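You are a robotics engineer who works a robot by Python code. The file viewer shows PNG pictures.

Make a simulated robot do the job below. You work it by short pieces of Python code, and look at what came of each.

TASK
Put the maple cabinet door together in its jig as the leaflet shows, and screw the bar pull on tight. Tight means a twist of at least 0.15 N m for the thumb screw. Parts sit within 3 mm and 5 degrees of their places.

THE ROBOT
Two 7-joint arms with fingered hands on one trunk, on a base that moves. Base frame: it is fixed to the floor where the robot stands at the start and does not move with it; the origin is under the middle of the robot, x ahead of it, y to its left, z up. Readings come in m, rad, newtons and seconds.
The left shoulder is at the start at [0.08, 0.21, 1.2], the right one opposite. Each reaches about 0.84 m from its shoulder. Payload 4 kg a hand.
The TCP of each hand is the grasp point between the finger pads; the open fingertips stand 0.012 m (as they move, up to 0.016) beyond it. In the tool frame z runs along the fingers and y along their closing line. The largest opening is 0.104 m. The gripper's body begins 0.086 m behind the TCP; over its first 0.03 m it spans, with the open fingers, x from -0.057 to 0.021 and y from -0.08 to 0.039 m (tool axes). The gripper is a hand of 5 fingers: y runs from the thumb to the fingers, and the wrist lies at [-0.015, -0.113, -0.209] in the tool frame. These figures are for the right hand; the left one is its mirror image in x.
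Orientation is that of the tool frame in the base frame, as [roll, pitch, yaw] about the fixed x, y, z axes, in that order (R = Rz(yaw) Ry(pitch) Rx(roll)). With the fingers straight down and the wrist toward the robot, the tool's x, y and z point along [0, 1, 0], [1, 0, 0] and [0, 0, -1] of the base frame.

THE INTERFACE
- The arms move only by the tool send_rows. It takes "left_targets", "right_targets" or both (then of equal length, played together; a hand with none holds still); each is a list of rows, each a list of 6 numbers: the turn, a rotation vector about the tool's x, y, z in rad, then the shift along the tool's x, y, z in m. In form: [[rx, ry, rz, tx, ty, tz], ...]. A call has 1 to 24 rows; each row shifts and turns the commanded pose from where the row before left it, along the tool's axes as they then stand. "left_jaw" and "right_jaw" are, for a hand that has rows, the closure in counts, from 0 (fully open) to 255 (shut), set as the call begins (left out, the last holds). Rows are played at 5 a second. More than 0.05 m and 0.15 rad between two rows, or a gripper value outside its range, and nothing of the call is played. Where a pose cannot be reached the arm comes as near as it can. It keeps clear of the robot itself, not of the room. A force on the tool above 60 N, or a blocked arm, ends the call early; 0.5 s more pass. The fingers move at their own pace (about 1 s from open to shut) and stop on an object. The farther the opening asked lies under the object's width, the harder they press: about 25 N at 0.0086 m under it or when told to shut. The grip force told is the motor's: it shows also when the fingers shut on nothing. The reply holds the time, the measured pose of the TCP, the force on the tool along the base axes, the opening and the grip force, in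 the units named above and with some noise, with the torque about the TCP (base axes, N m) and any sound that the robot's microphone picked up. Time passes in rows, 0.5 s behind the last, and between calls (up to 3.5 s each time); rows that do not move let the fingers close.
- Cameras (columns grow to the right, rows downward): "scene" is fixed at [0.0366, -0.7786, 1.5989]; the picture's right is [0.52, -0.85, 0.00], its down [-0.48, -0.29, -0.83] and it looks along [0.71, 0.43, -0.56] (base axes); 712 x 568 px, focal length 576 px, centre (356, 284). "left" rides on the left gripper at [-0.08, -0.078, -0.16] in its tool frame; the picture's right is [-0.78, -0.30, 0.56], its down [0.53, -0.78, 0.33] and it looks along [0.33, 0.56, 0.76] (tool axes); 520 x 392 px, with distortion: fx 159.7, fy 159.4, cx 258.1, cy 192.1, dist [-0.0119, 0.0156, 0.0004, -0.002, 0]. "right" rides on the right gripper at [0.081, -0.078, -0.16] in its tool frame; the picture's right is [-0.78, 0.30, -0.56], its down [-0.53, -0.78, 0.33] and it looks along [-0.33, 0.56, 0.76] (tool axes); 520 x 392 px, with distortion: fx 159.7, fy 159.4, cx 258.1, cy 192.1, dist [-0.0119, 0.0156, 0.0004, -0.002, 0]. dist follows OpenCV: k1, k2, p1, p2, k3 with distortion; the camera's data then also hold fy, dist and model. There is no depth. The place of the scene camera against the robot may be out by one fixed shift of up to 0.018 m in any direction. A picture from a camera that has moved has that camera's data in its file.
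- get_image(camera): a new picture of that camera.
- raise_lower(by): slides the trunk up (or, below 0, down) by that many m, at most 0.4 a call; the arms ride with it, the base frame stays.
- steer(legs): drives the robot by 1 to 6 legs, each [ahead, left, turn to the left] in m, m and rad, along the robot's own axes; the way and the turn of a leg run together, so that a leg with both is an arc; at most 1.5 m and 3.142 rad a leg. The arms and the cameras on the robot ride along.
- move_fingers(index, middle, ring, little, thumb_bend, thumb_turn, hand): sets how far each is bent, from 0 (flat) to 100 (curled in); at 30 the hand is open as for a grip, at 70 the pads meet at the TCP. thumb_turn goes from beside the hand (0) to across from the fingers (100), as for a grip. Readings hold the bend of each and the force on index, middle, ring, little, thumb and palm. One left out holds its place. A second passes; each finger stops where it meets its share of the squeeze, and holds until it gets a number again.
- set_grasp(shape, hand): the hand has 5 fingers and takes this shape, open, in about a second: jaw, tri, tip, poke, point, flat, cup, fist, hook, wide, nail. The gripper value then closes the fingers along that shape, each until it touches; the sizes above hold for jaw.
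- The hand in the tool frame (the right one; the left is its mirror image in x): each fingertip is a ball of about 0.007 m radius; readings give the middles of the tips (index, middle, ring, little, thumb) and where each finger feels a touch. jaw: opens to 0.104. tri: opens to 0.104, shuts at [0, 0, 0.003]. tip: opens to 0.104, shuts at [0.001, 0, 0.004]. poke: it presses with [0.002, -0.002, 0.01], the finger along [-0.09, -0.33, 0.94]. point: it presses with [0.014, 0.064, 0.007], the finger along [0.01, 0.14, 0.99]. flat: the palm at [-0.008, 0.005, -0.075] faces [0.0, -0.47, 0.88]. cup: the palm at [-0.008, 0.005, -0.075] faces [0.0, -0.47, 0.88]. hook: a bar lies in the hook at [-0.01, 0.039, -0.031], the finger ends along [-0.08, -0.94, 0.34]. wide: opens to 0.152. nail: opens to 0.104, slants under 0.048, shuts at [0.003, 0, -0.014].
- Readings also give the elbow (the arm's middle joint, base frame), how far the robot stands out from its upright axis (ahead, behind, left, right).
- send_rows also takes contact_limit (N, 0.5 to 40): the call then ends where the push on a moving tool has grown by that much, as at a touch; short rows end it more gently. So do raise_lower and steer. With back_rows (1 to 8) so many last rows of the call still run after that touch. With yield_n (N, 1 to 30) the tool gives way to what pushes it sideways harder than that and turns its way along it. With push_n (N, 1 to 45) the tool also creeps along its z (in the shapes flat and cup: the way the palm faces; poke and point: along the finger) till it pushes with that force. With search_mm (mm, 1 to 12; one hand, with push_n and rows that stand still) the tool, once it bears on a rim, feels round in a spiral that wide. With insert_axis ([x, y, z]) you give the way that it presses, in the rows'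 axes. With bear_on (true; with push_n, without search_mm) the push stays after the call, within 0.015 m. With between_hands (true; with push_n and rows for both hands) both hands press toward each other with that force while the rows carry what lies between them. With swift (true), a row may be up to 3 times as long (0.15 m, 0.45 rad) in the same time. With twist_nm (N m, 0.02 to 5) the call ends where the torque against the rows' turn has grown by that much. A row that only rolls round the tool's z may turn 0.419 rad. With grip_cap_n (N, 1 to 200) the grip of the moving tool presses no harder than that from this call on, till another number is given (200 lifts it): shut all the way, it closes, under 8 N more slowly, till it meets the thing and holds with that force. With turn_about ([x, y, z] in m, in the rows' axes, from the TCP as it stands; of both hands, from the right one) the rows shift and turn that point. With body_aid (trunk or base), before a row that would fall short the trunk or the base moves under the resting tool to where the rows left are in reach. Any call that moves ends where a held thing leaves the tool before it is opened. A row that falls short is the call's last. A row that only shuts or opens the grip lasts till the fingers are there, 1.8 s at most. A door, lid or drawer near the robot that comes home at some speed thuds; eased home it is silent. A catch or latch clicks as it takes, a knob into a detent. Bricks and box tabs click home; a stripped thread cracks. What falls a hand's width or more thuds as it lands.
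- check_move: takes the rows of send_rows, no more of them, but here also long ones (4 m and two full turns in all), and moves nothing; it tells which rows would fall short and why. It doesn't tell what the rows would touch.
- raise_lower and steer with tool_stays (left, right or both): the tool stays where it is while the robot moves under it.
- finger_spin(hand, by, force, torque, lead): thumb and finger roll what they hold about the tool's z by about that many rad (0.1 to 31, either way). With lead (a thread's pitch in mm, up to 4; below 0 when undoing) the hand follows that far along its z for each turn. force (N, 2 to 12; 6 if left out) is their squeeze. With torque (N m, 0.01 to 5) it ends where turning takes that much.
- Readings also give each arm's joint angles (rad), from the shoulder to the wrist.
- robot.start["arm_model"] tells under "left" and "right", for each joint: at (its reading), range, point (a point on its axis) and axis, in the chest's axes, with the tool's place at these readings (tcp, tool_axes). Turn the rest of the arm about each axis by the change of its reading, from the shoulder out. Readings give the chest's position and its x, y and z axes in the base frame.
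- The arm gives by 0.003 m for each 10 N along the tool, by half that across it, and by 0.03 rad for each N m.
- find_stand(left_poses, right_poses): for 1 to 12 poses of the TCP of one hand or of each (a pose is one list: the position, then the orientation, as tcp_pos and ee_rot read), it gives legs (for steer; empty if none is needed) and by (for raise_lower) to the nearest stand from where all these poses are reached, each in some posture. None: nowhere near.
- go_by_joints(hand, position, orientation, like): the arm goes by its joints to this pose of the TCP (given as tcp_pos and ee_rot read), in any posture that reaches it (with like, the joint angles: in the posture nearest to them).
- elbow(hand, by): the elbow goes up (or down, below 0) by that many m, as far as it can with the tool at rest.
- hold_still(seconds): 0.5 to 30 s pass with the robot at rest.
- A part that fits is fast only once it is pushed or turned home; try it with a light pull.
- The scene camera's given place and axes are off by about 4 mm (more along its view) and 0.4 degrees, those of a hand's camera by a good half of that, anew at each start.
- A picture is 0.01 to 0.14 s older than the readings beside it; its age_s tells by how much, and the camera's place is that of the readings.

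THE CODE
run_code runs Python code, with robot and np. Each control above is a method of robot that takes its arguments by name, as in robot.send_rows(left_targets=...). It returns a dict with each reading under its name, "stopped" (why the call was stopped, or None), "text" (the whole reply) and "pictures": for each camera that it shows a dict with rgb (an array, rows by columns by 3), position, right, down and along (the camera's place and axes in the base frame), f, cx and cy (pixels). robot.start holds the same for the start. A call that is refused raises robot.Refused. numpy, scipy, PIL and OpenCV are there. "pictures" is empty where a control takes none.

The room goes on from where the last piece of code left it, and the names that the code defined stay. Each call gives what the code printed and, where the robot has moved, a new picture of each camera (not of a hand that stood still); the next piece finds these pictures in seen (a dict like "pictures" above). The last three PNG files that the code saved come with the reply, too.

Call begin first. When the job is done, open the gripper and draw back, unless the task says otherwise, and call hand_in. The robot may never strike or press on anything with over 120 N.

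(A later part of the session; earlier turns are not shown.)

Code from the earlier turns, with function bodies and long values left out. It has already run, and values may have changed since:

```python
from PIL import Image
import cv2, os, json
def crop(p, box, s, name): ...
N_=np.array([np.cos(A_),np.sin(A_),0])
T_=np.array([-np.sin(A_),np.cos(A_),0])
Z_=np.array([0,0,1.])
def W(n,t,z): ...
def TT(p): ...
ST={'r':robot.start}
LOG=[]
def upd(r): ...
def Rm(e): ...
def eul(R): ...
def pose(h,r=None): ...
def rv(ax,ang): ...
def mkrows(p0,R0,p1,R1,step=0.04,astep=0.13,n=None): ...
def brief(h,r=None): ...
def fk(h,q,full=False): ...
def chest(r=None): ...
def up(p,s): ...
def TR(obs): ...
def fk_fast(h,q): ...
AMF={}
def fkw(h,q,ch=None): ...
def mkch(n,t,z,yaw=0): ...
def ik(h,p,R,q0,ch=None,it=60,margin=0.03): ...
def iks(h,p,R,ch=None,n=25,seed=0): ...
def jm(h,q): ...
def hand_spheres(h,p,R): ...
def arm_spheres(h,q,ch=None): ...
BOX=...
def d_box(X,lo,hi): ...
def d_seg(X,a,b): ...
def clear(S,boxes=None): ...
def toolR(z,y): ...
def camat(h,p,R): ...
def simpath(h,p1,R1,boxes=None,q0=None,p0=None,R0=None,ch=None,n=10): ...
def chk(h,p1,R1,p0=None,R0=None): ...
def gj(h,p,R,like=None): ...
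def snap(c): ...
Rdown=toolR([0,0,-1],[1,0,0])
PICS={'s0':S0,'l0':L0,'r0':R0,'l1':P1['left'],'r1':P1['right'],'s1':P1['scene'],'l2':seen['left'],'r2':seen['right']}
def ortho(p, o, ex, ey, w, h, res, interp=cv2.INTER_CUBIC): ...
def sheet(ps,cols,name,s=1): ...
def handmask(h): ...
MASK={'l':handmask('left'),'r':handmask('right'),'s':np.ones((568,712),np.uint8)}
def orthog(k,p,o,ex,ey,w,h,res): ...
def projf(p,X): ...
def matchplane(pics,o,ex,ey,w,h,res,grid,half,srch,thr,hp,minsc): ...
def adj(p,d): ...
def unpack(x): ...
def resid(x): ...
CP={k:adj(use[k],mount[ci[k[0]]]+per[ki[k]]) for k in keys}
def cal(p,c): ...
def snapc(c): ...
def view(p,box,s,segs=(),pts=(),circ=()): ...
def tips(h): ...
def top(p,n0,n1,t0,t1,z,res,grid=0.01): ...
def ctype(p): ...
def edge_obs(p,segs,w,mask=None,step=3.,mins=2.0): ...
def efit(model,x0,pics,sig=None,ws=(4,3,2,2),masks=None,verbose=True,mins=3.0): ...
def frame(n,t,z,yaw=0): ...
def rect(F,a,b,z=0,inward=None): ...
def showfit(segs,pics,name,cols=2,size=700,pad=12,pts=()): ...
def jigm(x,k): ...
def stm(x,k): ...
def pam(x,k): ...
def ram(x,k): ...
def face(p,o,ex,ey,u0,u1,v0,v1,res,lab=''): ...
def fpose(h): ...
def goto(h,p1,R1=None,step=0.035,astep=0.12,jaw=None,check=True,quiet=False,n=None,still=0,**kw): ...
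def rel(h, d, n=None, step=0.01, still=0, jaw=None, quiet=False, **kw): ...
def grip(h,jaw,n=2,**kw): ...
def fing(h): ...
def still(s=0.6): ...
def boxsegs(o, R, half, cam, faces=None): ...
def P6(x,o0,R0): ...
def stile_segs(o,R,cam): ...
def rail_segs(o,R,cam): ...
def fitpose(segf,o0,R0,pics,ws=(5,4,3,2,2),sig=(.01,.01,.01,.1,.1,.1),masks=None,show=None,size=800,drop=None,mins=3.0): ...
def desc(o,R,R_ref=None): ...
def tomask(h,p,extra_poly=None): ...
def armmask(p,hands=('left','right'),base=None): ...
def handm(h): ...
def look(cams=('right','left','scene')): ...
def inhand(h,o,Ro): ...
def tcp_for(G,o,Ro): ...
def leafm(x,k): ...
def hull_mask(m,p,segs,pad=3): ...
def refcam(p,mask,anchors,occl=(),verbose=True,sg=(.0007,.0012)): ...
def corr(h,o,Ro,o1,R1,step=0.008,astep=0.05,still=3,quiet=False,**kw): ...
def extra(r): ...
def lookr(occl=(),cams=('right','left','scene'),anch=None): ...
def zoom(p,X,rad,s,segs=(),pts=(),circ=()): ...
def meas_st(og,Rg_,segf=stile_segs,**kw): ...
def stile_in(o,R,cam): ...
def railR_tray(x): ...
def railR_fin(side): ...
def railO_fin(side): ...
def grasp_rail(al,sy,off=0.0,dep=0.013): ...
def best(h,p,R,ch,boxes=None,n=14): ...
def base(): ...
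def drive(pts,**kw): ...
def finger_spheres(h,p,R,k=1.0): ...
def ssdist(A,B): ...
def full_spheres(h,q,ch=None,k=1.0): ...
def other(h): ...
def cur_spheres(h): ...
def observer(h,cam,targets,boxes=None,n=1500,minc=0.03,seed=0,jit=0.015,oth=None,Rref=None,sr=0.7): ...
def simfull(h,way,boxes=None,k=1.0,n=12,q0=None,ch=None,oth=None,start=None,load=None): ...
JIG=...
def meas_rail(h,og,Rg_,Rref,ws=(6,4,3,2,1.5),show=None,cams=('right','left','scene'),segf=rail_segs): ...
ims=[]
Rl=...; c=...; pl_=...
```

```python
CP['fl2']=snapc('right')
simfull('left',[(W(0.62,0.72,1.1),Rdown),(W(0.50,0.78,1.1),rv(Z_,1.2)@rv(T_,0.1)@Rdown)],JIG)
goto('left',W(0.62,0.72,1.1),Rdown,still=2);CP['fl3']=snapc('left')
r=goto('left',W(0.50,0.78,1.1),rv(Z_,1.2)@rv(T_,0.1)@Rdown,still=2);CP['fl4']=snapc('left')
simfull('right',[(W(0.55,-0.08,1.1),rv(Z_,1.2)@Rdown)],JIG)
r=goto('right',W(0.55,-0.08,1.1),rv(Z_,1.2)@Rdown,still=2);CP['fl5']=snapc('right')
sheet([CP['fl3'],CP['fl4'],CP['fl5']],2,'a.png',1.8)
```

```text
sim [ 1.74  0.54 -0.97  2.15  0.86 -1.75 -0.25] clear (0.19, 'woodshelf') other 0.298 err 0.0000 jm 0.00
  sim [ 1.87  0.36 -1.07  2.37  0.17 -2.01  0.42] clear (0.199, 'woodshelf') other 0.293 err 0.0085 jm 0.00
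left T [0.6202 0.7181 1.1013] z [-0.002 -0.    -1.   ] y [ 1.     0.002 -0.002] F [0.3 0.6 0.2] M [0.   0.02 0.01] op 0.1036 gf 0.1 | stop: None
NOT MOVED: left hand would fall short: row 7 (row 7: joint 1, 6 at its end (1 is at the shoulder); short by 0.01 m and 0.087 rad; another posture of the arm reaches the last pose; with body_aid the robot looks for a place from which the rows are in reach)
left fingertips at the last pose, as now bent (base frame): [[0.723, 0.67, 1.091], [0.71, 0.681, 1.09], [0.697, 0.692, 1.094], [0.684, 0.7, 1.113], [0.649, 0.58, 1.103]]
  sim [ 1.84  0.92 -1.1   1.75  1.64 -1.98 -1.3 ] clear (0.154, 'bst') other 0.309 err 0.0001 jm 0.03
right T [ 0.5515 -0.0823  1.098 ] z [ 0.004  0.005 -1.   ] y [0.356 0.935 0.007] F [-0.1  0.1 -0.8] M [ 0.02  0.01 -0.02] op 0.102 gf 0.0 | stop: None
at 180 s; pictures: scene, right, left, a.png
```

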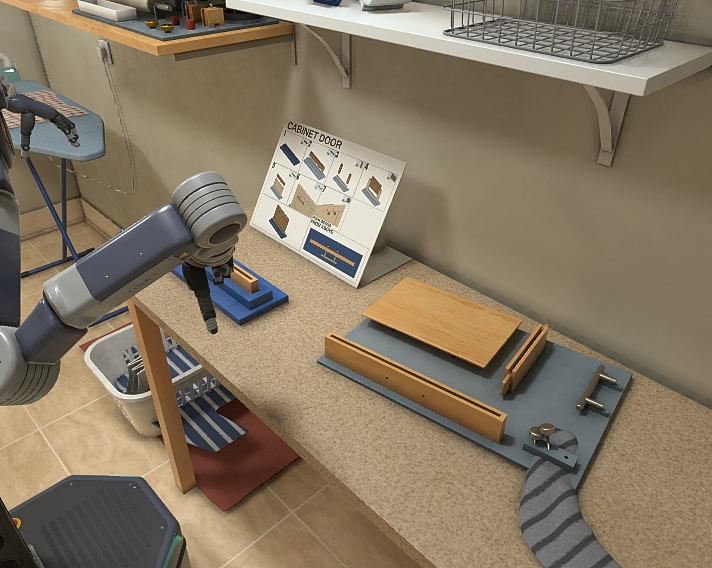

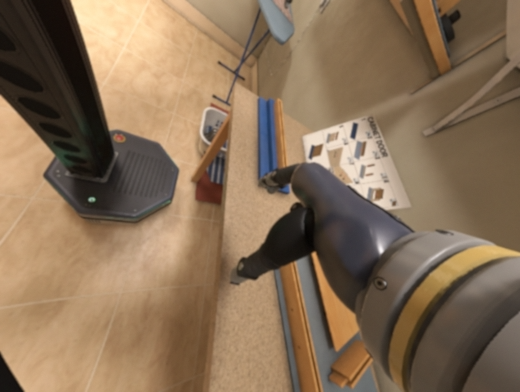

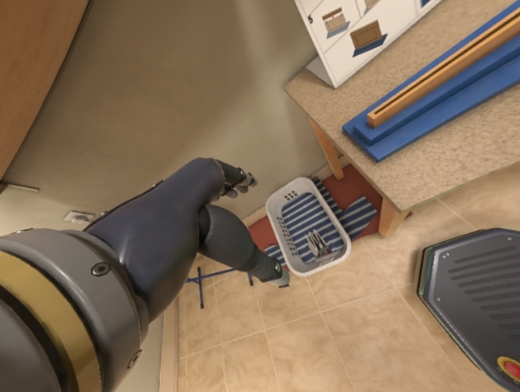

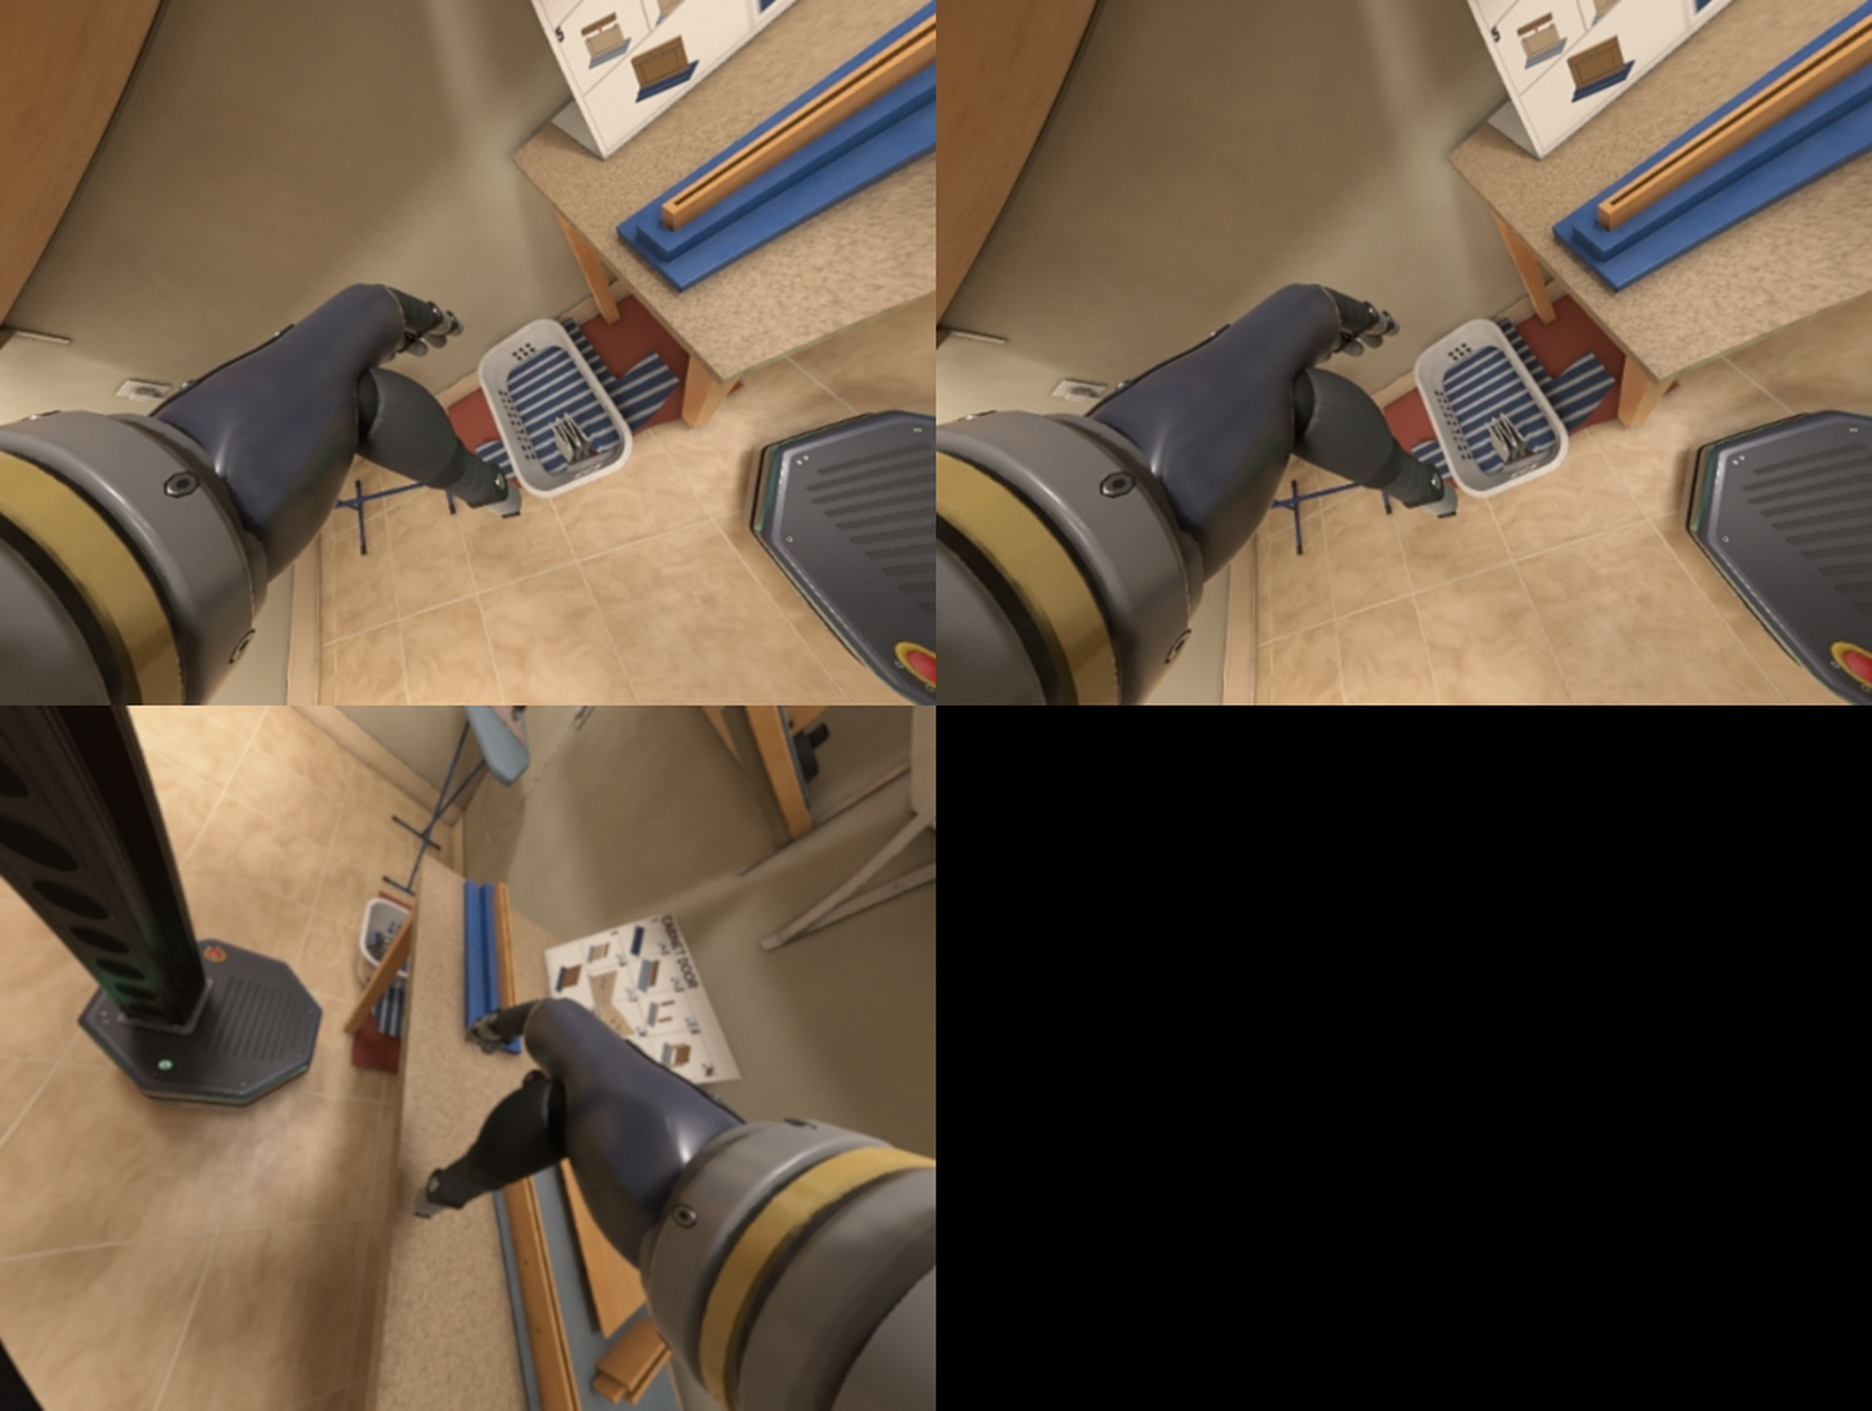

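```python
def floor(p,z=0.0):
    nx,ny=600,520;res=0.005;X,Y=np.meshgrid(np.arange(nx)*res,np.arange(ny)*res)
    Pw=W(1.3,2.0,z)+X[...,None]*(-T_)+Y[...,None]*(-N_)
    uv=projf(p,Pw.reshape(-1,3)).reshape(ny,nx,2).astype(np.float32);im=cv2.remap(p['rgb'],uv[...,0],uv[...,1],cv2.INTER_CUBIC)
    im[((Pw-p['position'])@p['along'])<0.05]=0
    b=base();cv2.circle(im,(int((2-b[1])/res),int((1.3-b[0])/res)),int(.27/res),(0,255,0),1);return im
sheet([floor(CP[k]) for k in('fl0','fl1','fl3','fl5','fl2')]+[floor(snapc('scene'))],3,'a.png')
```

```text
at 180 s; pictures: a.png
```

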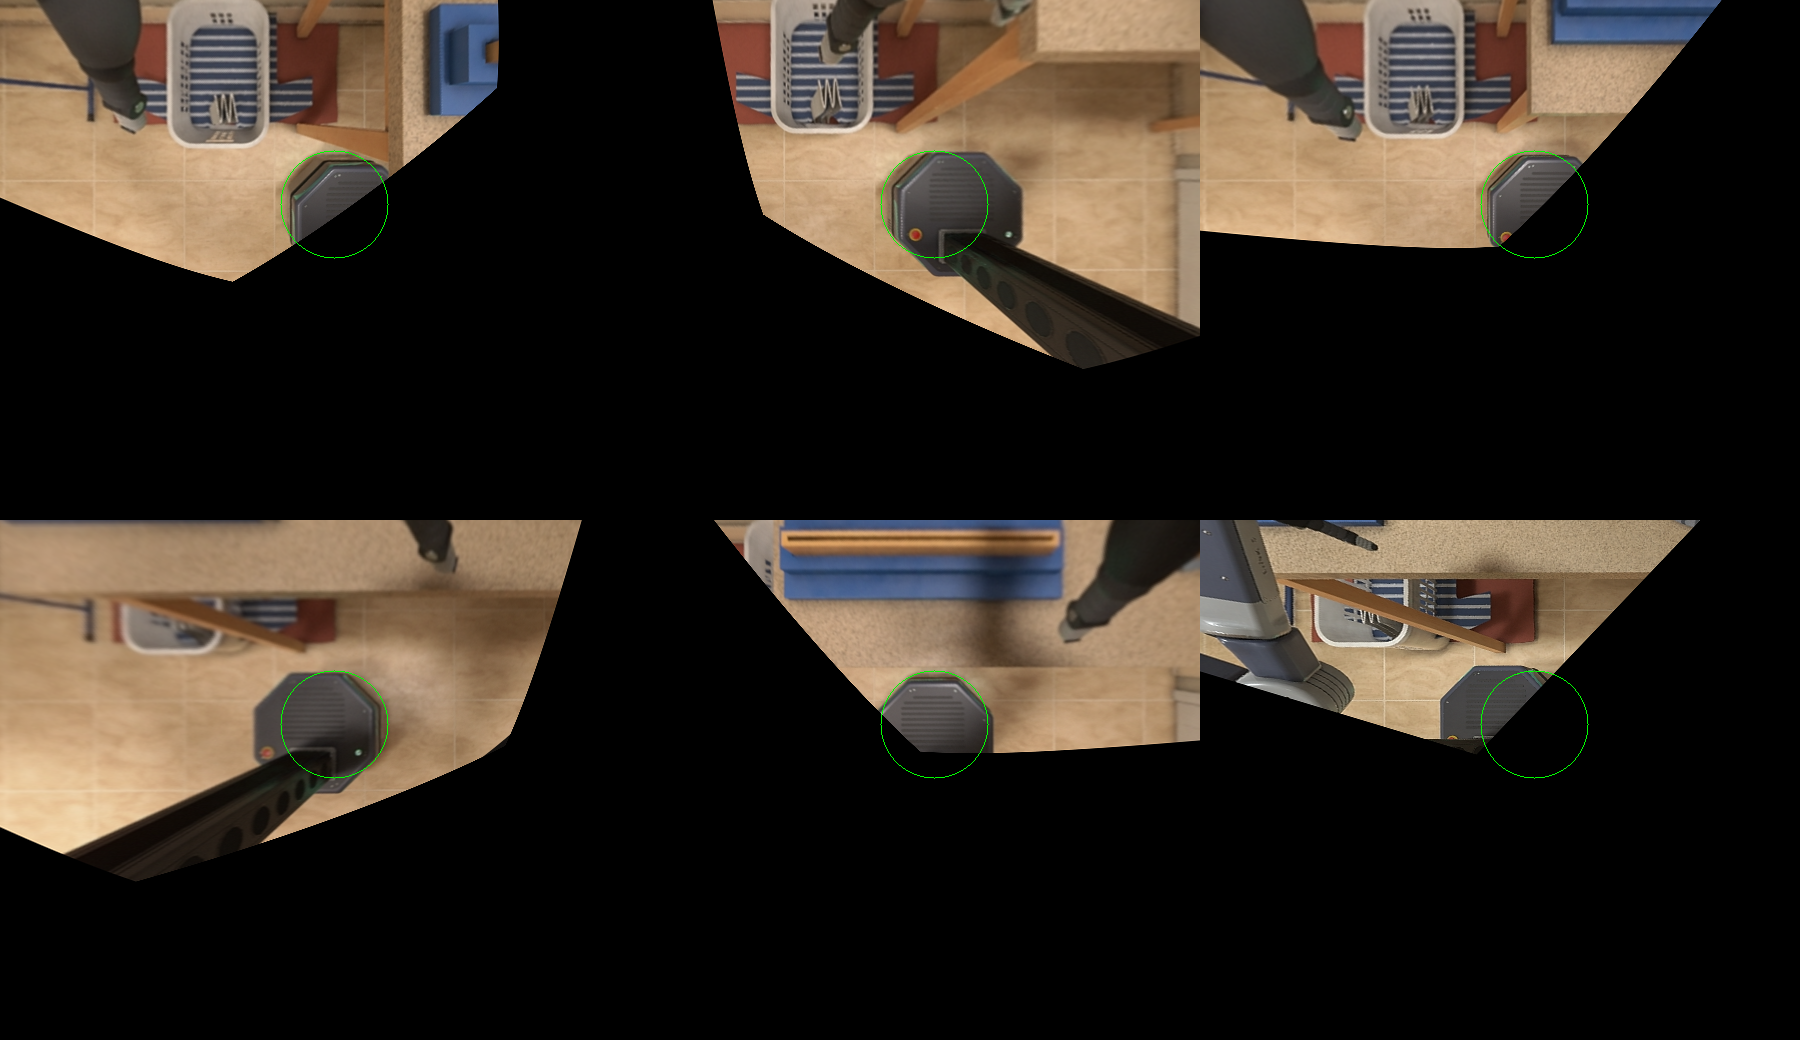

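```python
ob=observer('left',W(0.15,0.95,0.95),[W(0.0,0.33,0),W(-0.5,0.3,0),W(-0.4,0.8,0)],JIG,n=4000,jit=0.06,sr=1.0,minc=0.08);print(TT(ob[0]),ob[2],TT(ob[1][:,2]))
q,sm=simfull('left',[ob[:2]],JIG)
r=goto('left',ob[0],ob[1],still=2)
CP['fl6']=snapc('left');sheet([CP['fl6'],floor(CP['fl6'])],2,'a.png',1.6)
```

```text
no observer pose 297
Traceback (most recent call last):
  File "code50", line 2, in <module>
    ob=observer('left',W(0.15,0.95,0.95),[W(0.0,0.33,0),W(-0.5,0.3,0),W(-0.4,0.8,0)],JIG,n=4000,jit=0.06,sr=1.0,minc=0.08);print(TT(ob[0]),ob[2],TT(ob[1][:,2]))
                                                                                                                                    ~~^^^
TypeError: 'NoneType' object is not subscriptable
at 180 s; pictures: none, as the robot has not moved
```

```python
def qobserver(h,targets,boxes=None,n=6000,minc=0.08,sq=0.7,seed=0,cost=None):
    rng=np.random.default_rng(seed);q0=np.array(ST['r'][h+'_joint angles']);m=AMF[h];dm=cv2.distanceTransform(np.pad(MASK[h[0]],1),cv2.DIST_L2,3)[1:-1,1:-1];C=[];X=np.array(targets);oth=cur_spheres(other(h));cb,Rb=chest()
    for i in range(n):
        q=np.clip(q0+rng.normal(0,sq,7),m['lo']+.2,m['hi']-.2);p,R,_,_=fkw(h,q);c=camat(h,p,R)
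        if ((X-c['position'])@c['along']<0.04).any():continue
        uv=projf(c,X)
        if (uv<0).any() or (uv[:,0]>519).any() or (uv[:,1]>391).any():continue
        if dm[uv[:,1].astype(int),uv[:,0].astype(int)].min()<15:continue
        S=full_spheres(h,q);L=(S[5:,:3]-cb)@Rb
        if clear(S,boxes)[0]<minc or ssdist(S,oth)<minc or (np.hypot(L[:,0]+0.05,L[:,1])-S[5:,3]).min()<0.25:continue
        C.append((np.linalg.norm(q-q0)+(cost(p,R,c) if cost else 0),p,R,q))
    C.sort(key=lambda a:a[0]);print(len(C));return C[0][1:]
ob=qobserver('left',[W(0.0,0.33,0),W(-0.6,0.3,0),W(-0.5,0.8,0)],JIG,n=15000);print(TT(ob[0]),ob[2],TT(ob[1][:,2]),ST['r']['left_joint angles'])
q0=np.array(ST['r']['left_joint angles']);print([clear(full_spheres('left',q0+(ob[2]-q0)*f),JIG) for f in np.linspace(0,1,6)])
gj('left',ob[0],ob[1],ob[2]);still()
CP['fl6']=snapc('left');sheet([CP['fl6'],floor(CP['fl6'])],2,'a.png',1.6)
```

```text
253
[0.6173 0.645  0.9486] [ 1.4277  0.484  -1.1512  1.6515  0.7627 -1.8071 -0.3347] [-0.5267 -0.1134 -0.8425] [1.628, 0.469, -0.815, 2.149, 0.803, -1.813, -0.316]
[(0.19, 'woodshelf'), (0.196, 'woodshelf'), (0.191, 'woodshelf'), (0.16, 'table'), (0.12, 'table'), (0.084, 'table')]
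left T [0.616  0.6445 0.9488] z [-0.528 -0.114 -0.842] y [ 0.821 -0.325 -0.47 ] F [ 0.2 -0.   0.5] M [ 0.02 -0.    0.03] op 0.1036 gf 0.0 | stop: None
at 182 s; pictures: scene, left, a.png
```

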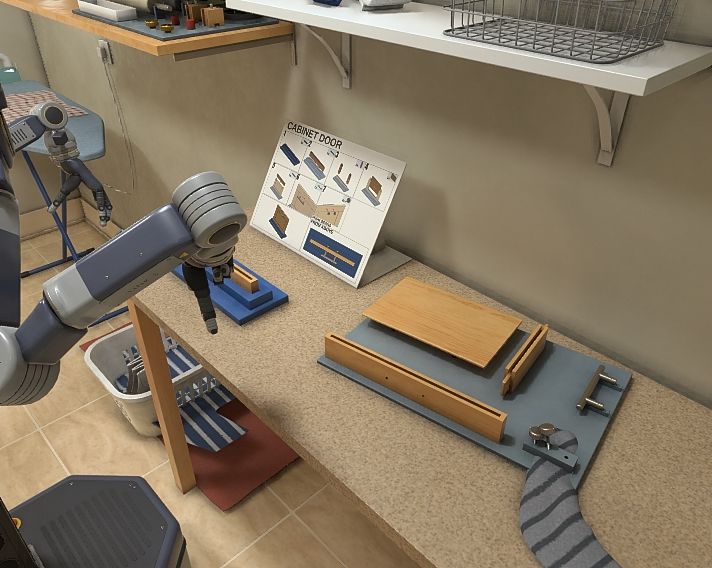

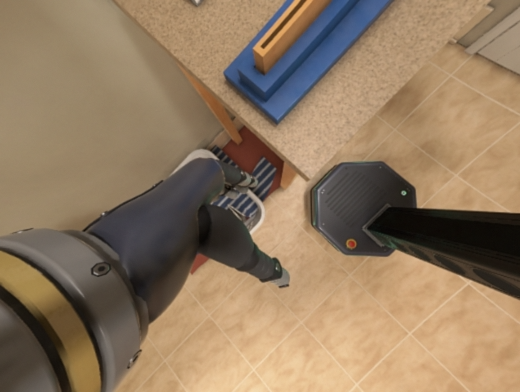

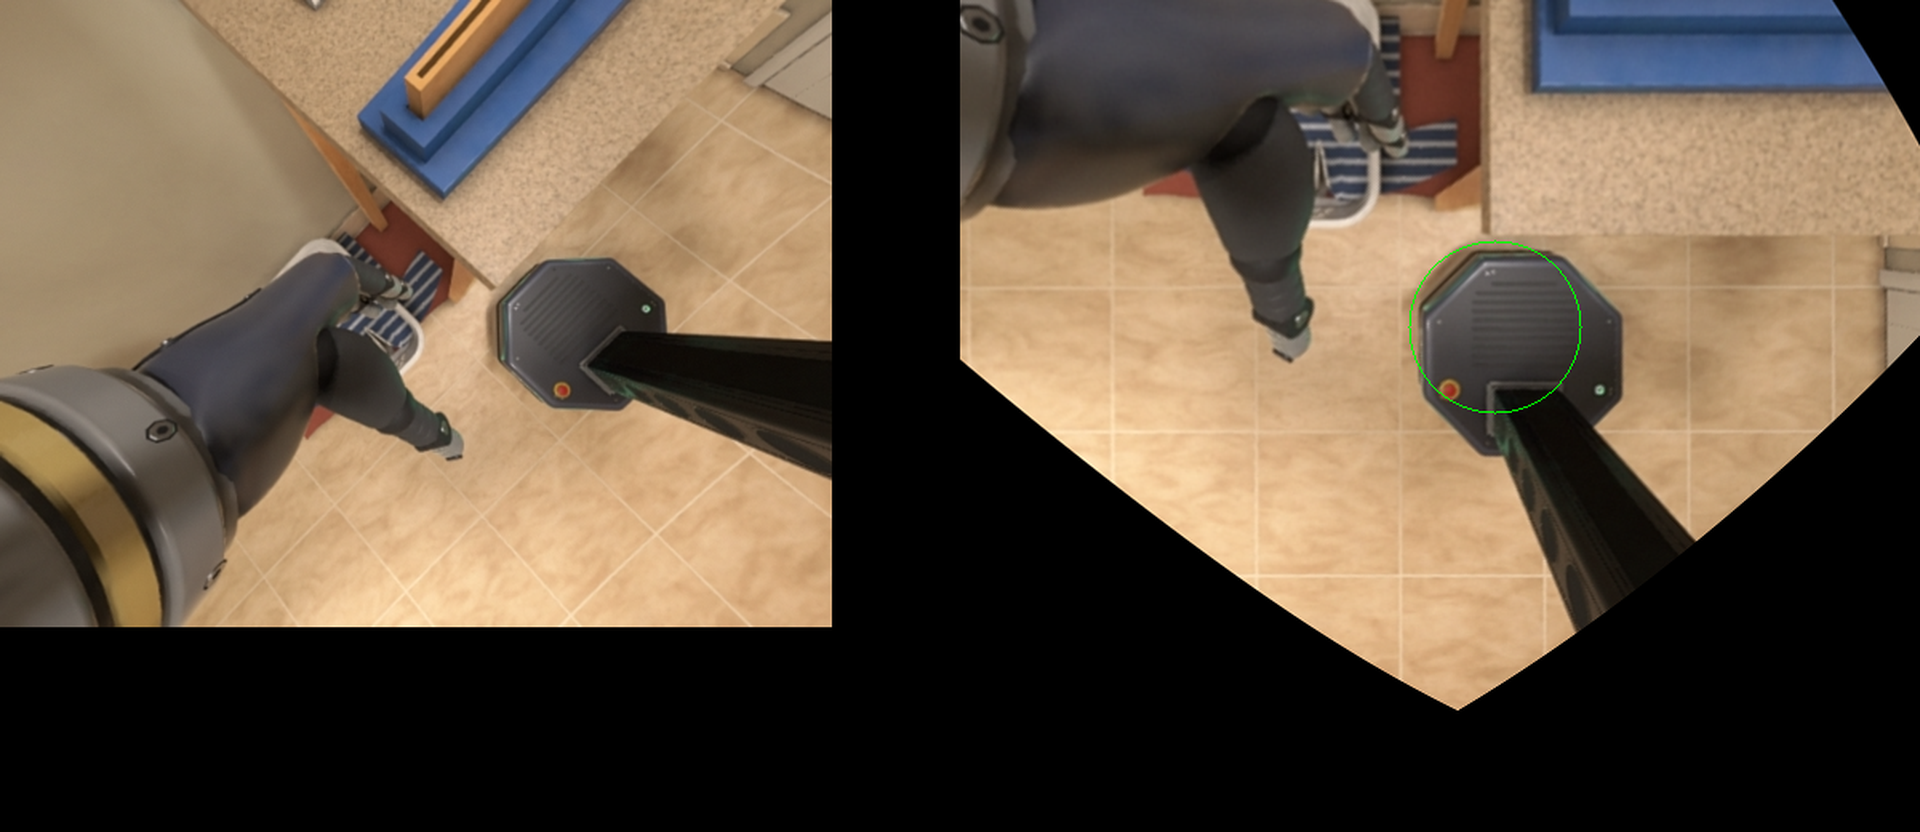

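```python
now=np.mean([snap('scene')['rgb'].astype(float) for i in range(4)],0)
bef=np.mean([PICS[k]['rgb'].astype(float) for k in('s0','s1')],0)
box=(70,310,310,520)
def cr(a):return np.array(Image.fromarray(np.clip(a,0,255).astype(np.uint8)).crop(box).resize((240*4,210*4),Image.BICUBIC))
sheet([cr(PICS['s2']['rgb']),cr(now),cr(128+3*(now-PICS['s2']['rgb'])),cr(128+3*(now-bef))],2,'a.png')
```

```text
at 182 s; pictures: a.png
```

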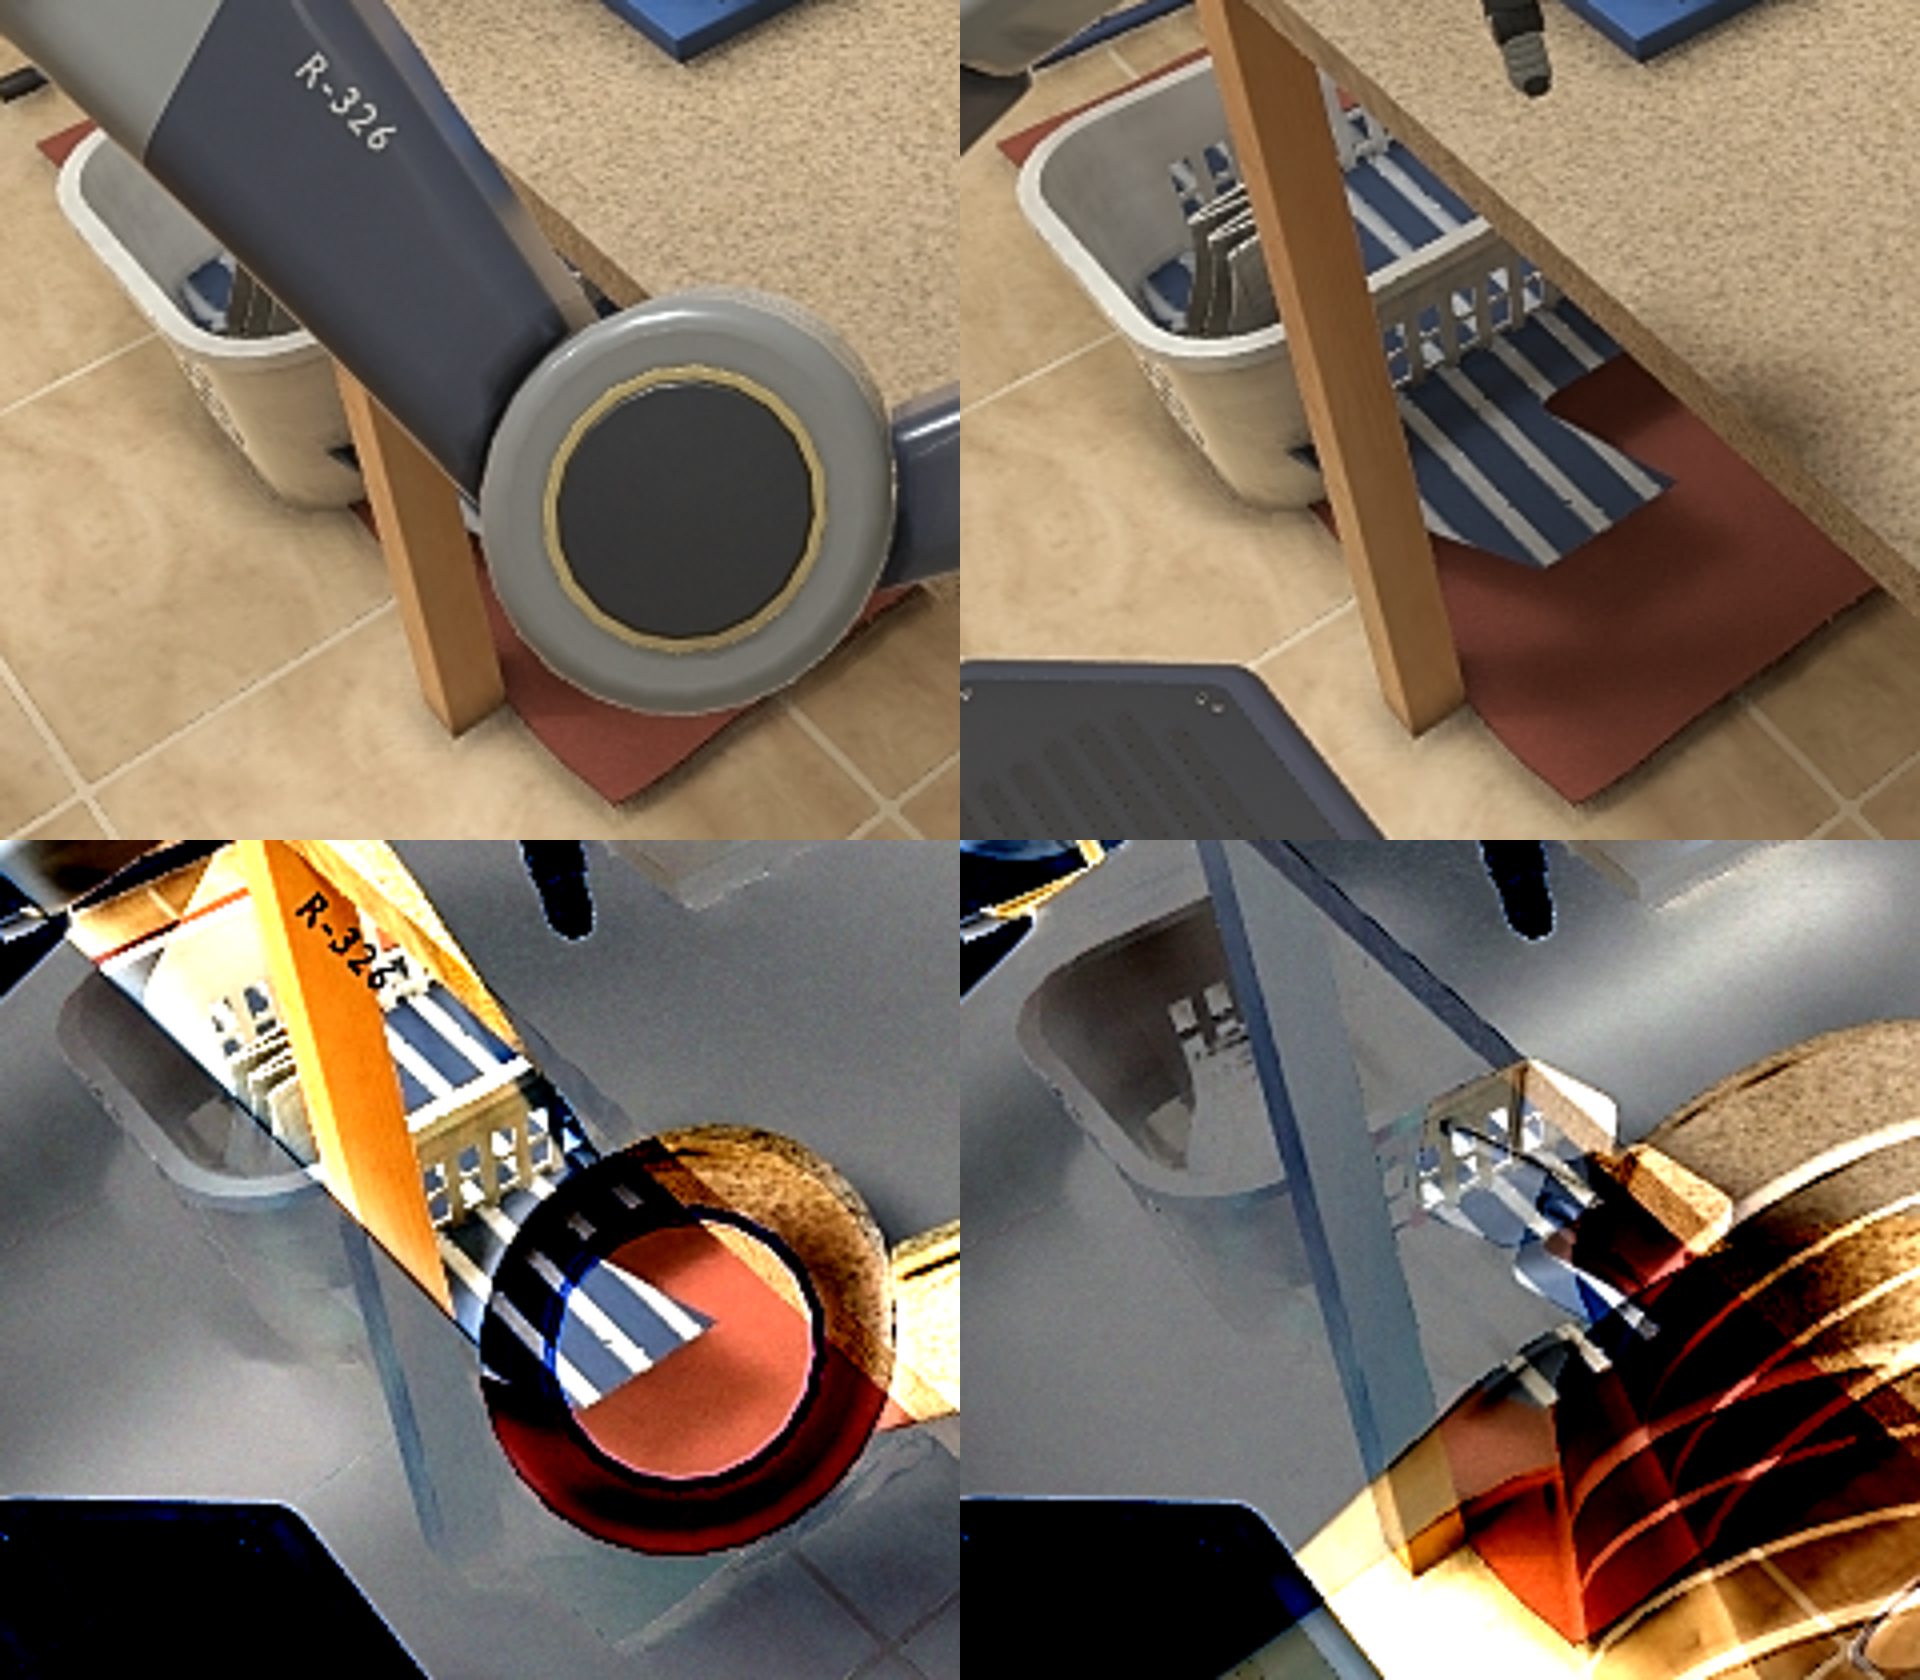

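```python
drive([(-0.25,0.33)],contact_limit=20)
still()
sheet([snap('left'),snap('right')],2,'a.png',1.7)
```

```text
base [-0.2465  0.3265  0.006 ] z 1.3488 None
   left [0.0903 0.6478 0.9481] clear (0.449, 'table') elbow [-0.17  0.68  1.08]
   right [ 0.0299 -0.08    1.0971] clear (0.574, 'table') elbow [-0.24 -0.1   1.15]
at 193 s; pictures: scene, right, left, a.png
```

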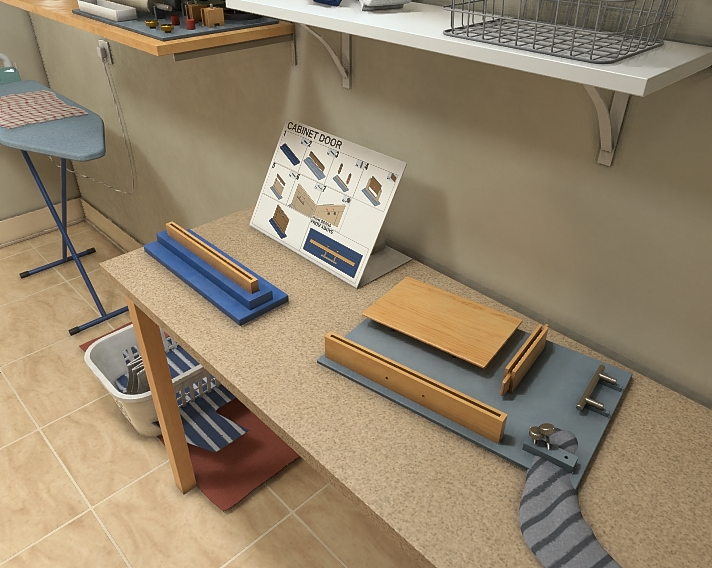

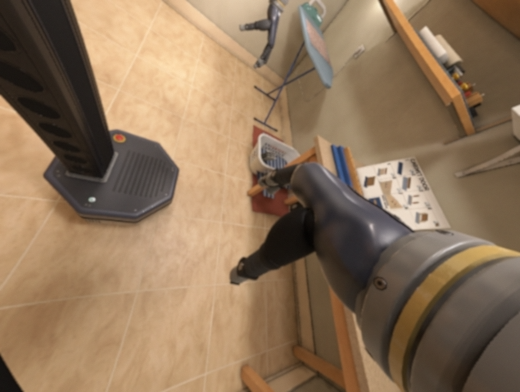

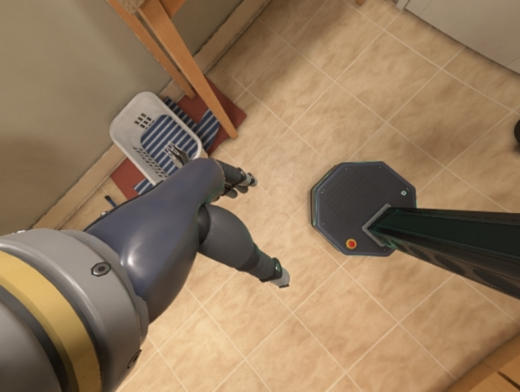

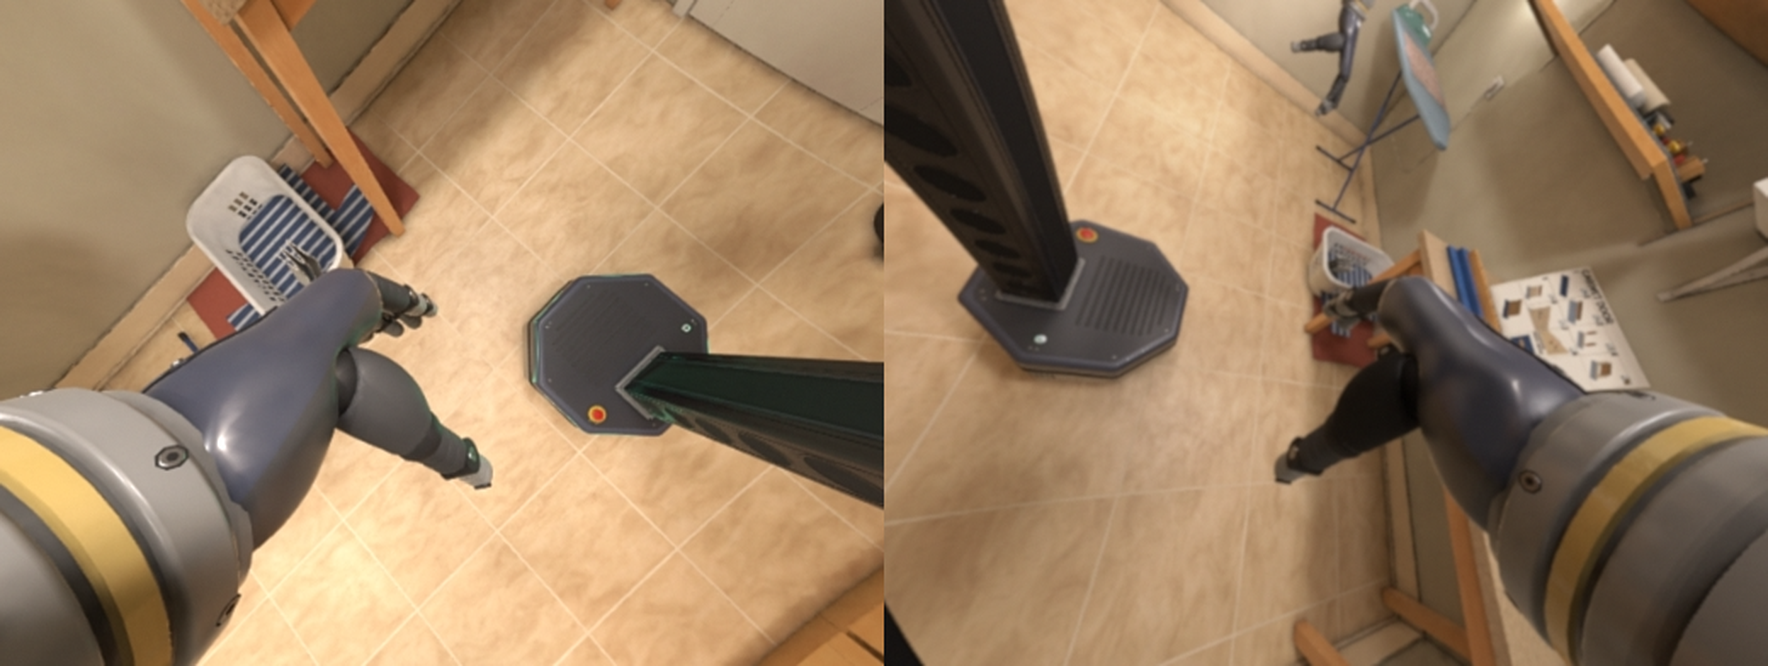

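```python
goto('left',W(0.15,0.62,1.1),Rdown)
goto('right',W(0.20,0.10,1.1),rv(Z_,0.8)@Rdown)
r=upd(robot.raise_lower(by=-0.38));r=upd(robot.raise_lower(by=-0.32));print(r['chest position'],r['trunk travel left (down, up)'],r['stopped'])
BOX['floor']=([-3,-3,-1],[3,3,0.0]);BOX['legFL']=([0.635,0.455,0],[0.69,0.51,0.83]);BOX['legBL']=([1.09,0.455,0],[1.15,0.51,0.83]);BOX['table']=([0.575,-0.86,0.74],[1.19,0.545,0.862])
brief('left');brief('right');print(clear(cur_spheres('left')),clear(cur_spheres('right')))
still()
CP['b0']=snapc('left');CP['b1']=snapc('right')
sheet([CP['b0'],CP['b1']],2,'a.png',1.7)
```

```text
left T [0.1499 0.6213 1.1001] z [ 0.003 -0.001 -1.   ] y [1.    0.001 0.003] F [-0.1 -1.3  0.7] M [-0.    0.01  0.02] op 0.1036 gf 0.1 | stop: None
right T [0.1996 0.1024 1.1002] z [-0.001 -0.001 -1.   ] y [ 0.693  0.721 -0.002] F [-0.1  0.1  0. ] M [ 0.04 -0.04 -0.03] op 0.102 gf 0.1 | stop: None
[-0.1551, 0.3797, 0.6468] [-0.024, 0.816] None
left T [0.1515 0.6211 0.4002] z [ 0.001  0.002 -1.   ] y [ 1.    -0.002  0.001] F [ 0.2 -0.4  0.1] M [-0.01  0.01  0.  ] op 0.1036 gf 0.0 | stop: None
right T [0.1988 0.1015 0.4011] z [-0. -0. -1.] y [ 0.694  0.72  -0.001] F [ 0.7 -0.3  0.4] M [ 0.04  0.01 -0.02] op 0.102 gf 0.1 | stop: None
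(0.319, 'floor') (0.385, 'floor')
at 208 s; pictures: scene, right, left, a.png
```

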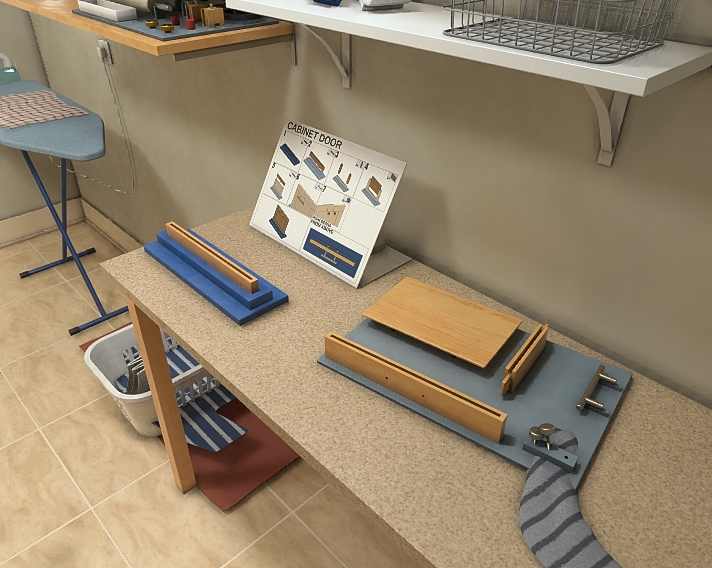

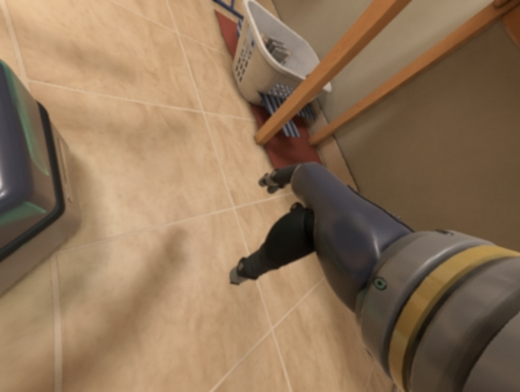

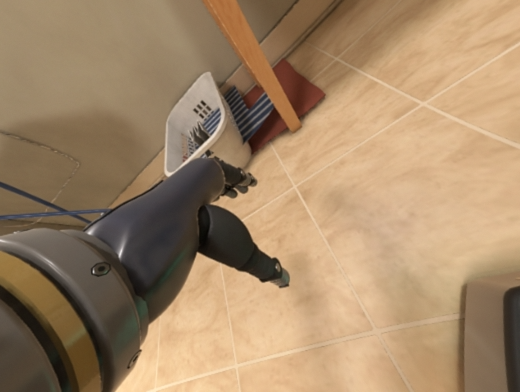

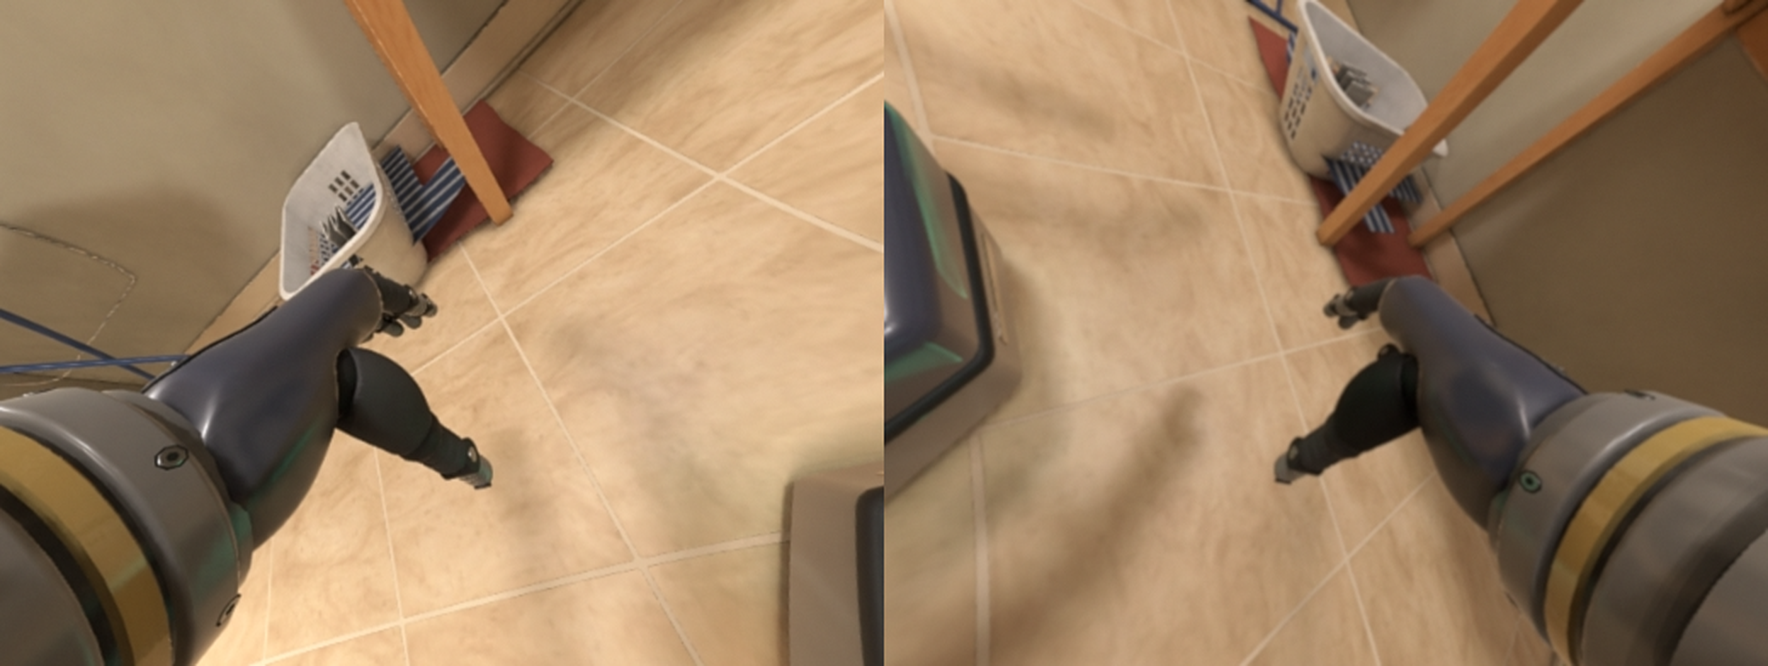

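```python
Rlow=toolR([1,0,-0.15],[0,1,0]);pl_=W(0.38,0.30,0.15)
simfull('right',[(W(0.30,0.2,0.3),rv(T_,-0.6)@rv(Z_,1.4)@Rdown),(pl_,Rlow)])
goto('right',W(0.30,0.2,0.3),rv(T_,-0.6)@rv(Z_,1.4)@Rdown)
goto('right',pl_,Rlow,step=0.025,still=2,contact_limit=15)
CP['b2']=c=snapc('right');print(TT(c['position']))
def vcam(p,tgt,fov,size=(1000,700),up=Z_):
    a=np.array(tgt)-p['position'];a/=np.linalg.norm(a);r_=np.cross(a,up);r_/=np.linalg.norm(r_);d=np.cross(a,r_);f=size[0]/2/np.tan(fov/2)
    U,V=np.meshgrid(np.arange(size[0])-size[0]/2,np.arange(size[1])-size[1]/2);D=a+U[...,None]/f*r_+V[...,None]/f*d
    uv=projf(p,p['position']+D.reshape(-1,3)).reshape(size[1],size[0],2).astype(np.float32)
    vc=dict(position=p['position'],right=r_,down=d,along=a,f=f,cx=size[0]/2,cy=size[1]/2,rgb=cv2.remap(p['rgb'],uv[...,0],uv[...,1],cv2.INTER_CUBIC));return vc
Image.fromarray(vcam(c,W(0.85,0.7,0.1),1.0,(1300,700))['rgb']).save('a.png')
```

```text
sim [ 1.01  0.68 -1.38  1.59  1.11 -0.87 -1.31] clear (0.282, 'floor') other 0.354 err 0.0000 jm 0.56
  sim [ 0.11  0.27 -0.48  0.99  1.6  -0.31 -3.  ] clear (0.137, 'floor') other 0.321 err 0.0771 jm 0.00
right T [0.3006 0.1998 0.2999] z [ 0.562 -0.004 -0.827] y [0.145 0.985 0.094] F [ 0.2 -0.1 -0.5] M [-0.01 -0.02  0.01] op 0.102 gf 0.0 | stop: None
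right T [0.381  0.2997 0.15  ] z [ 0.989  0.003 -0.149] y [-0.003  1.    -0.001] F [-0.5 -0.5  0.6] M [ 0.02 -0.    0.  ] op 0.102 gf 0.1 | stop: None
[0.2107 0.222  0.0945]
at 219 s; pictures: scene, right, a.png
```

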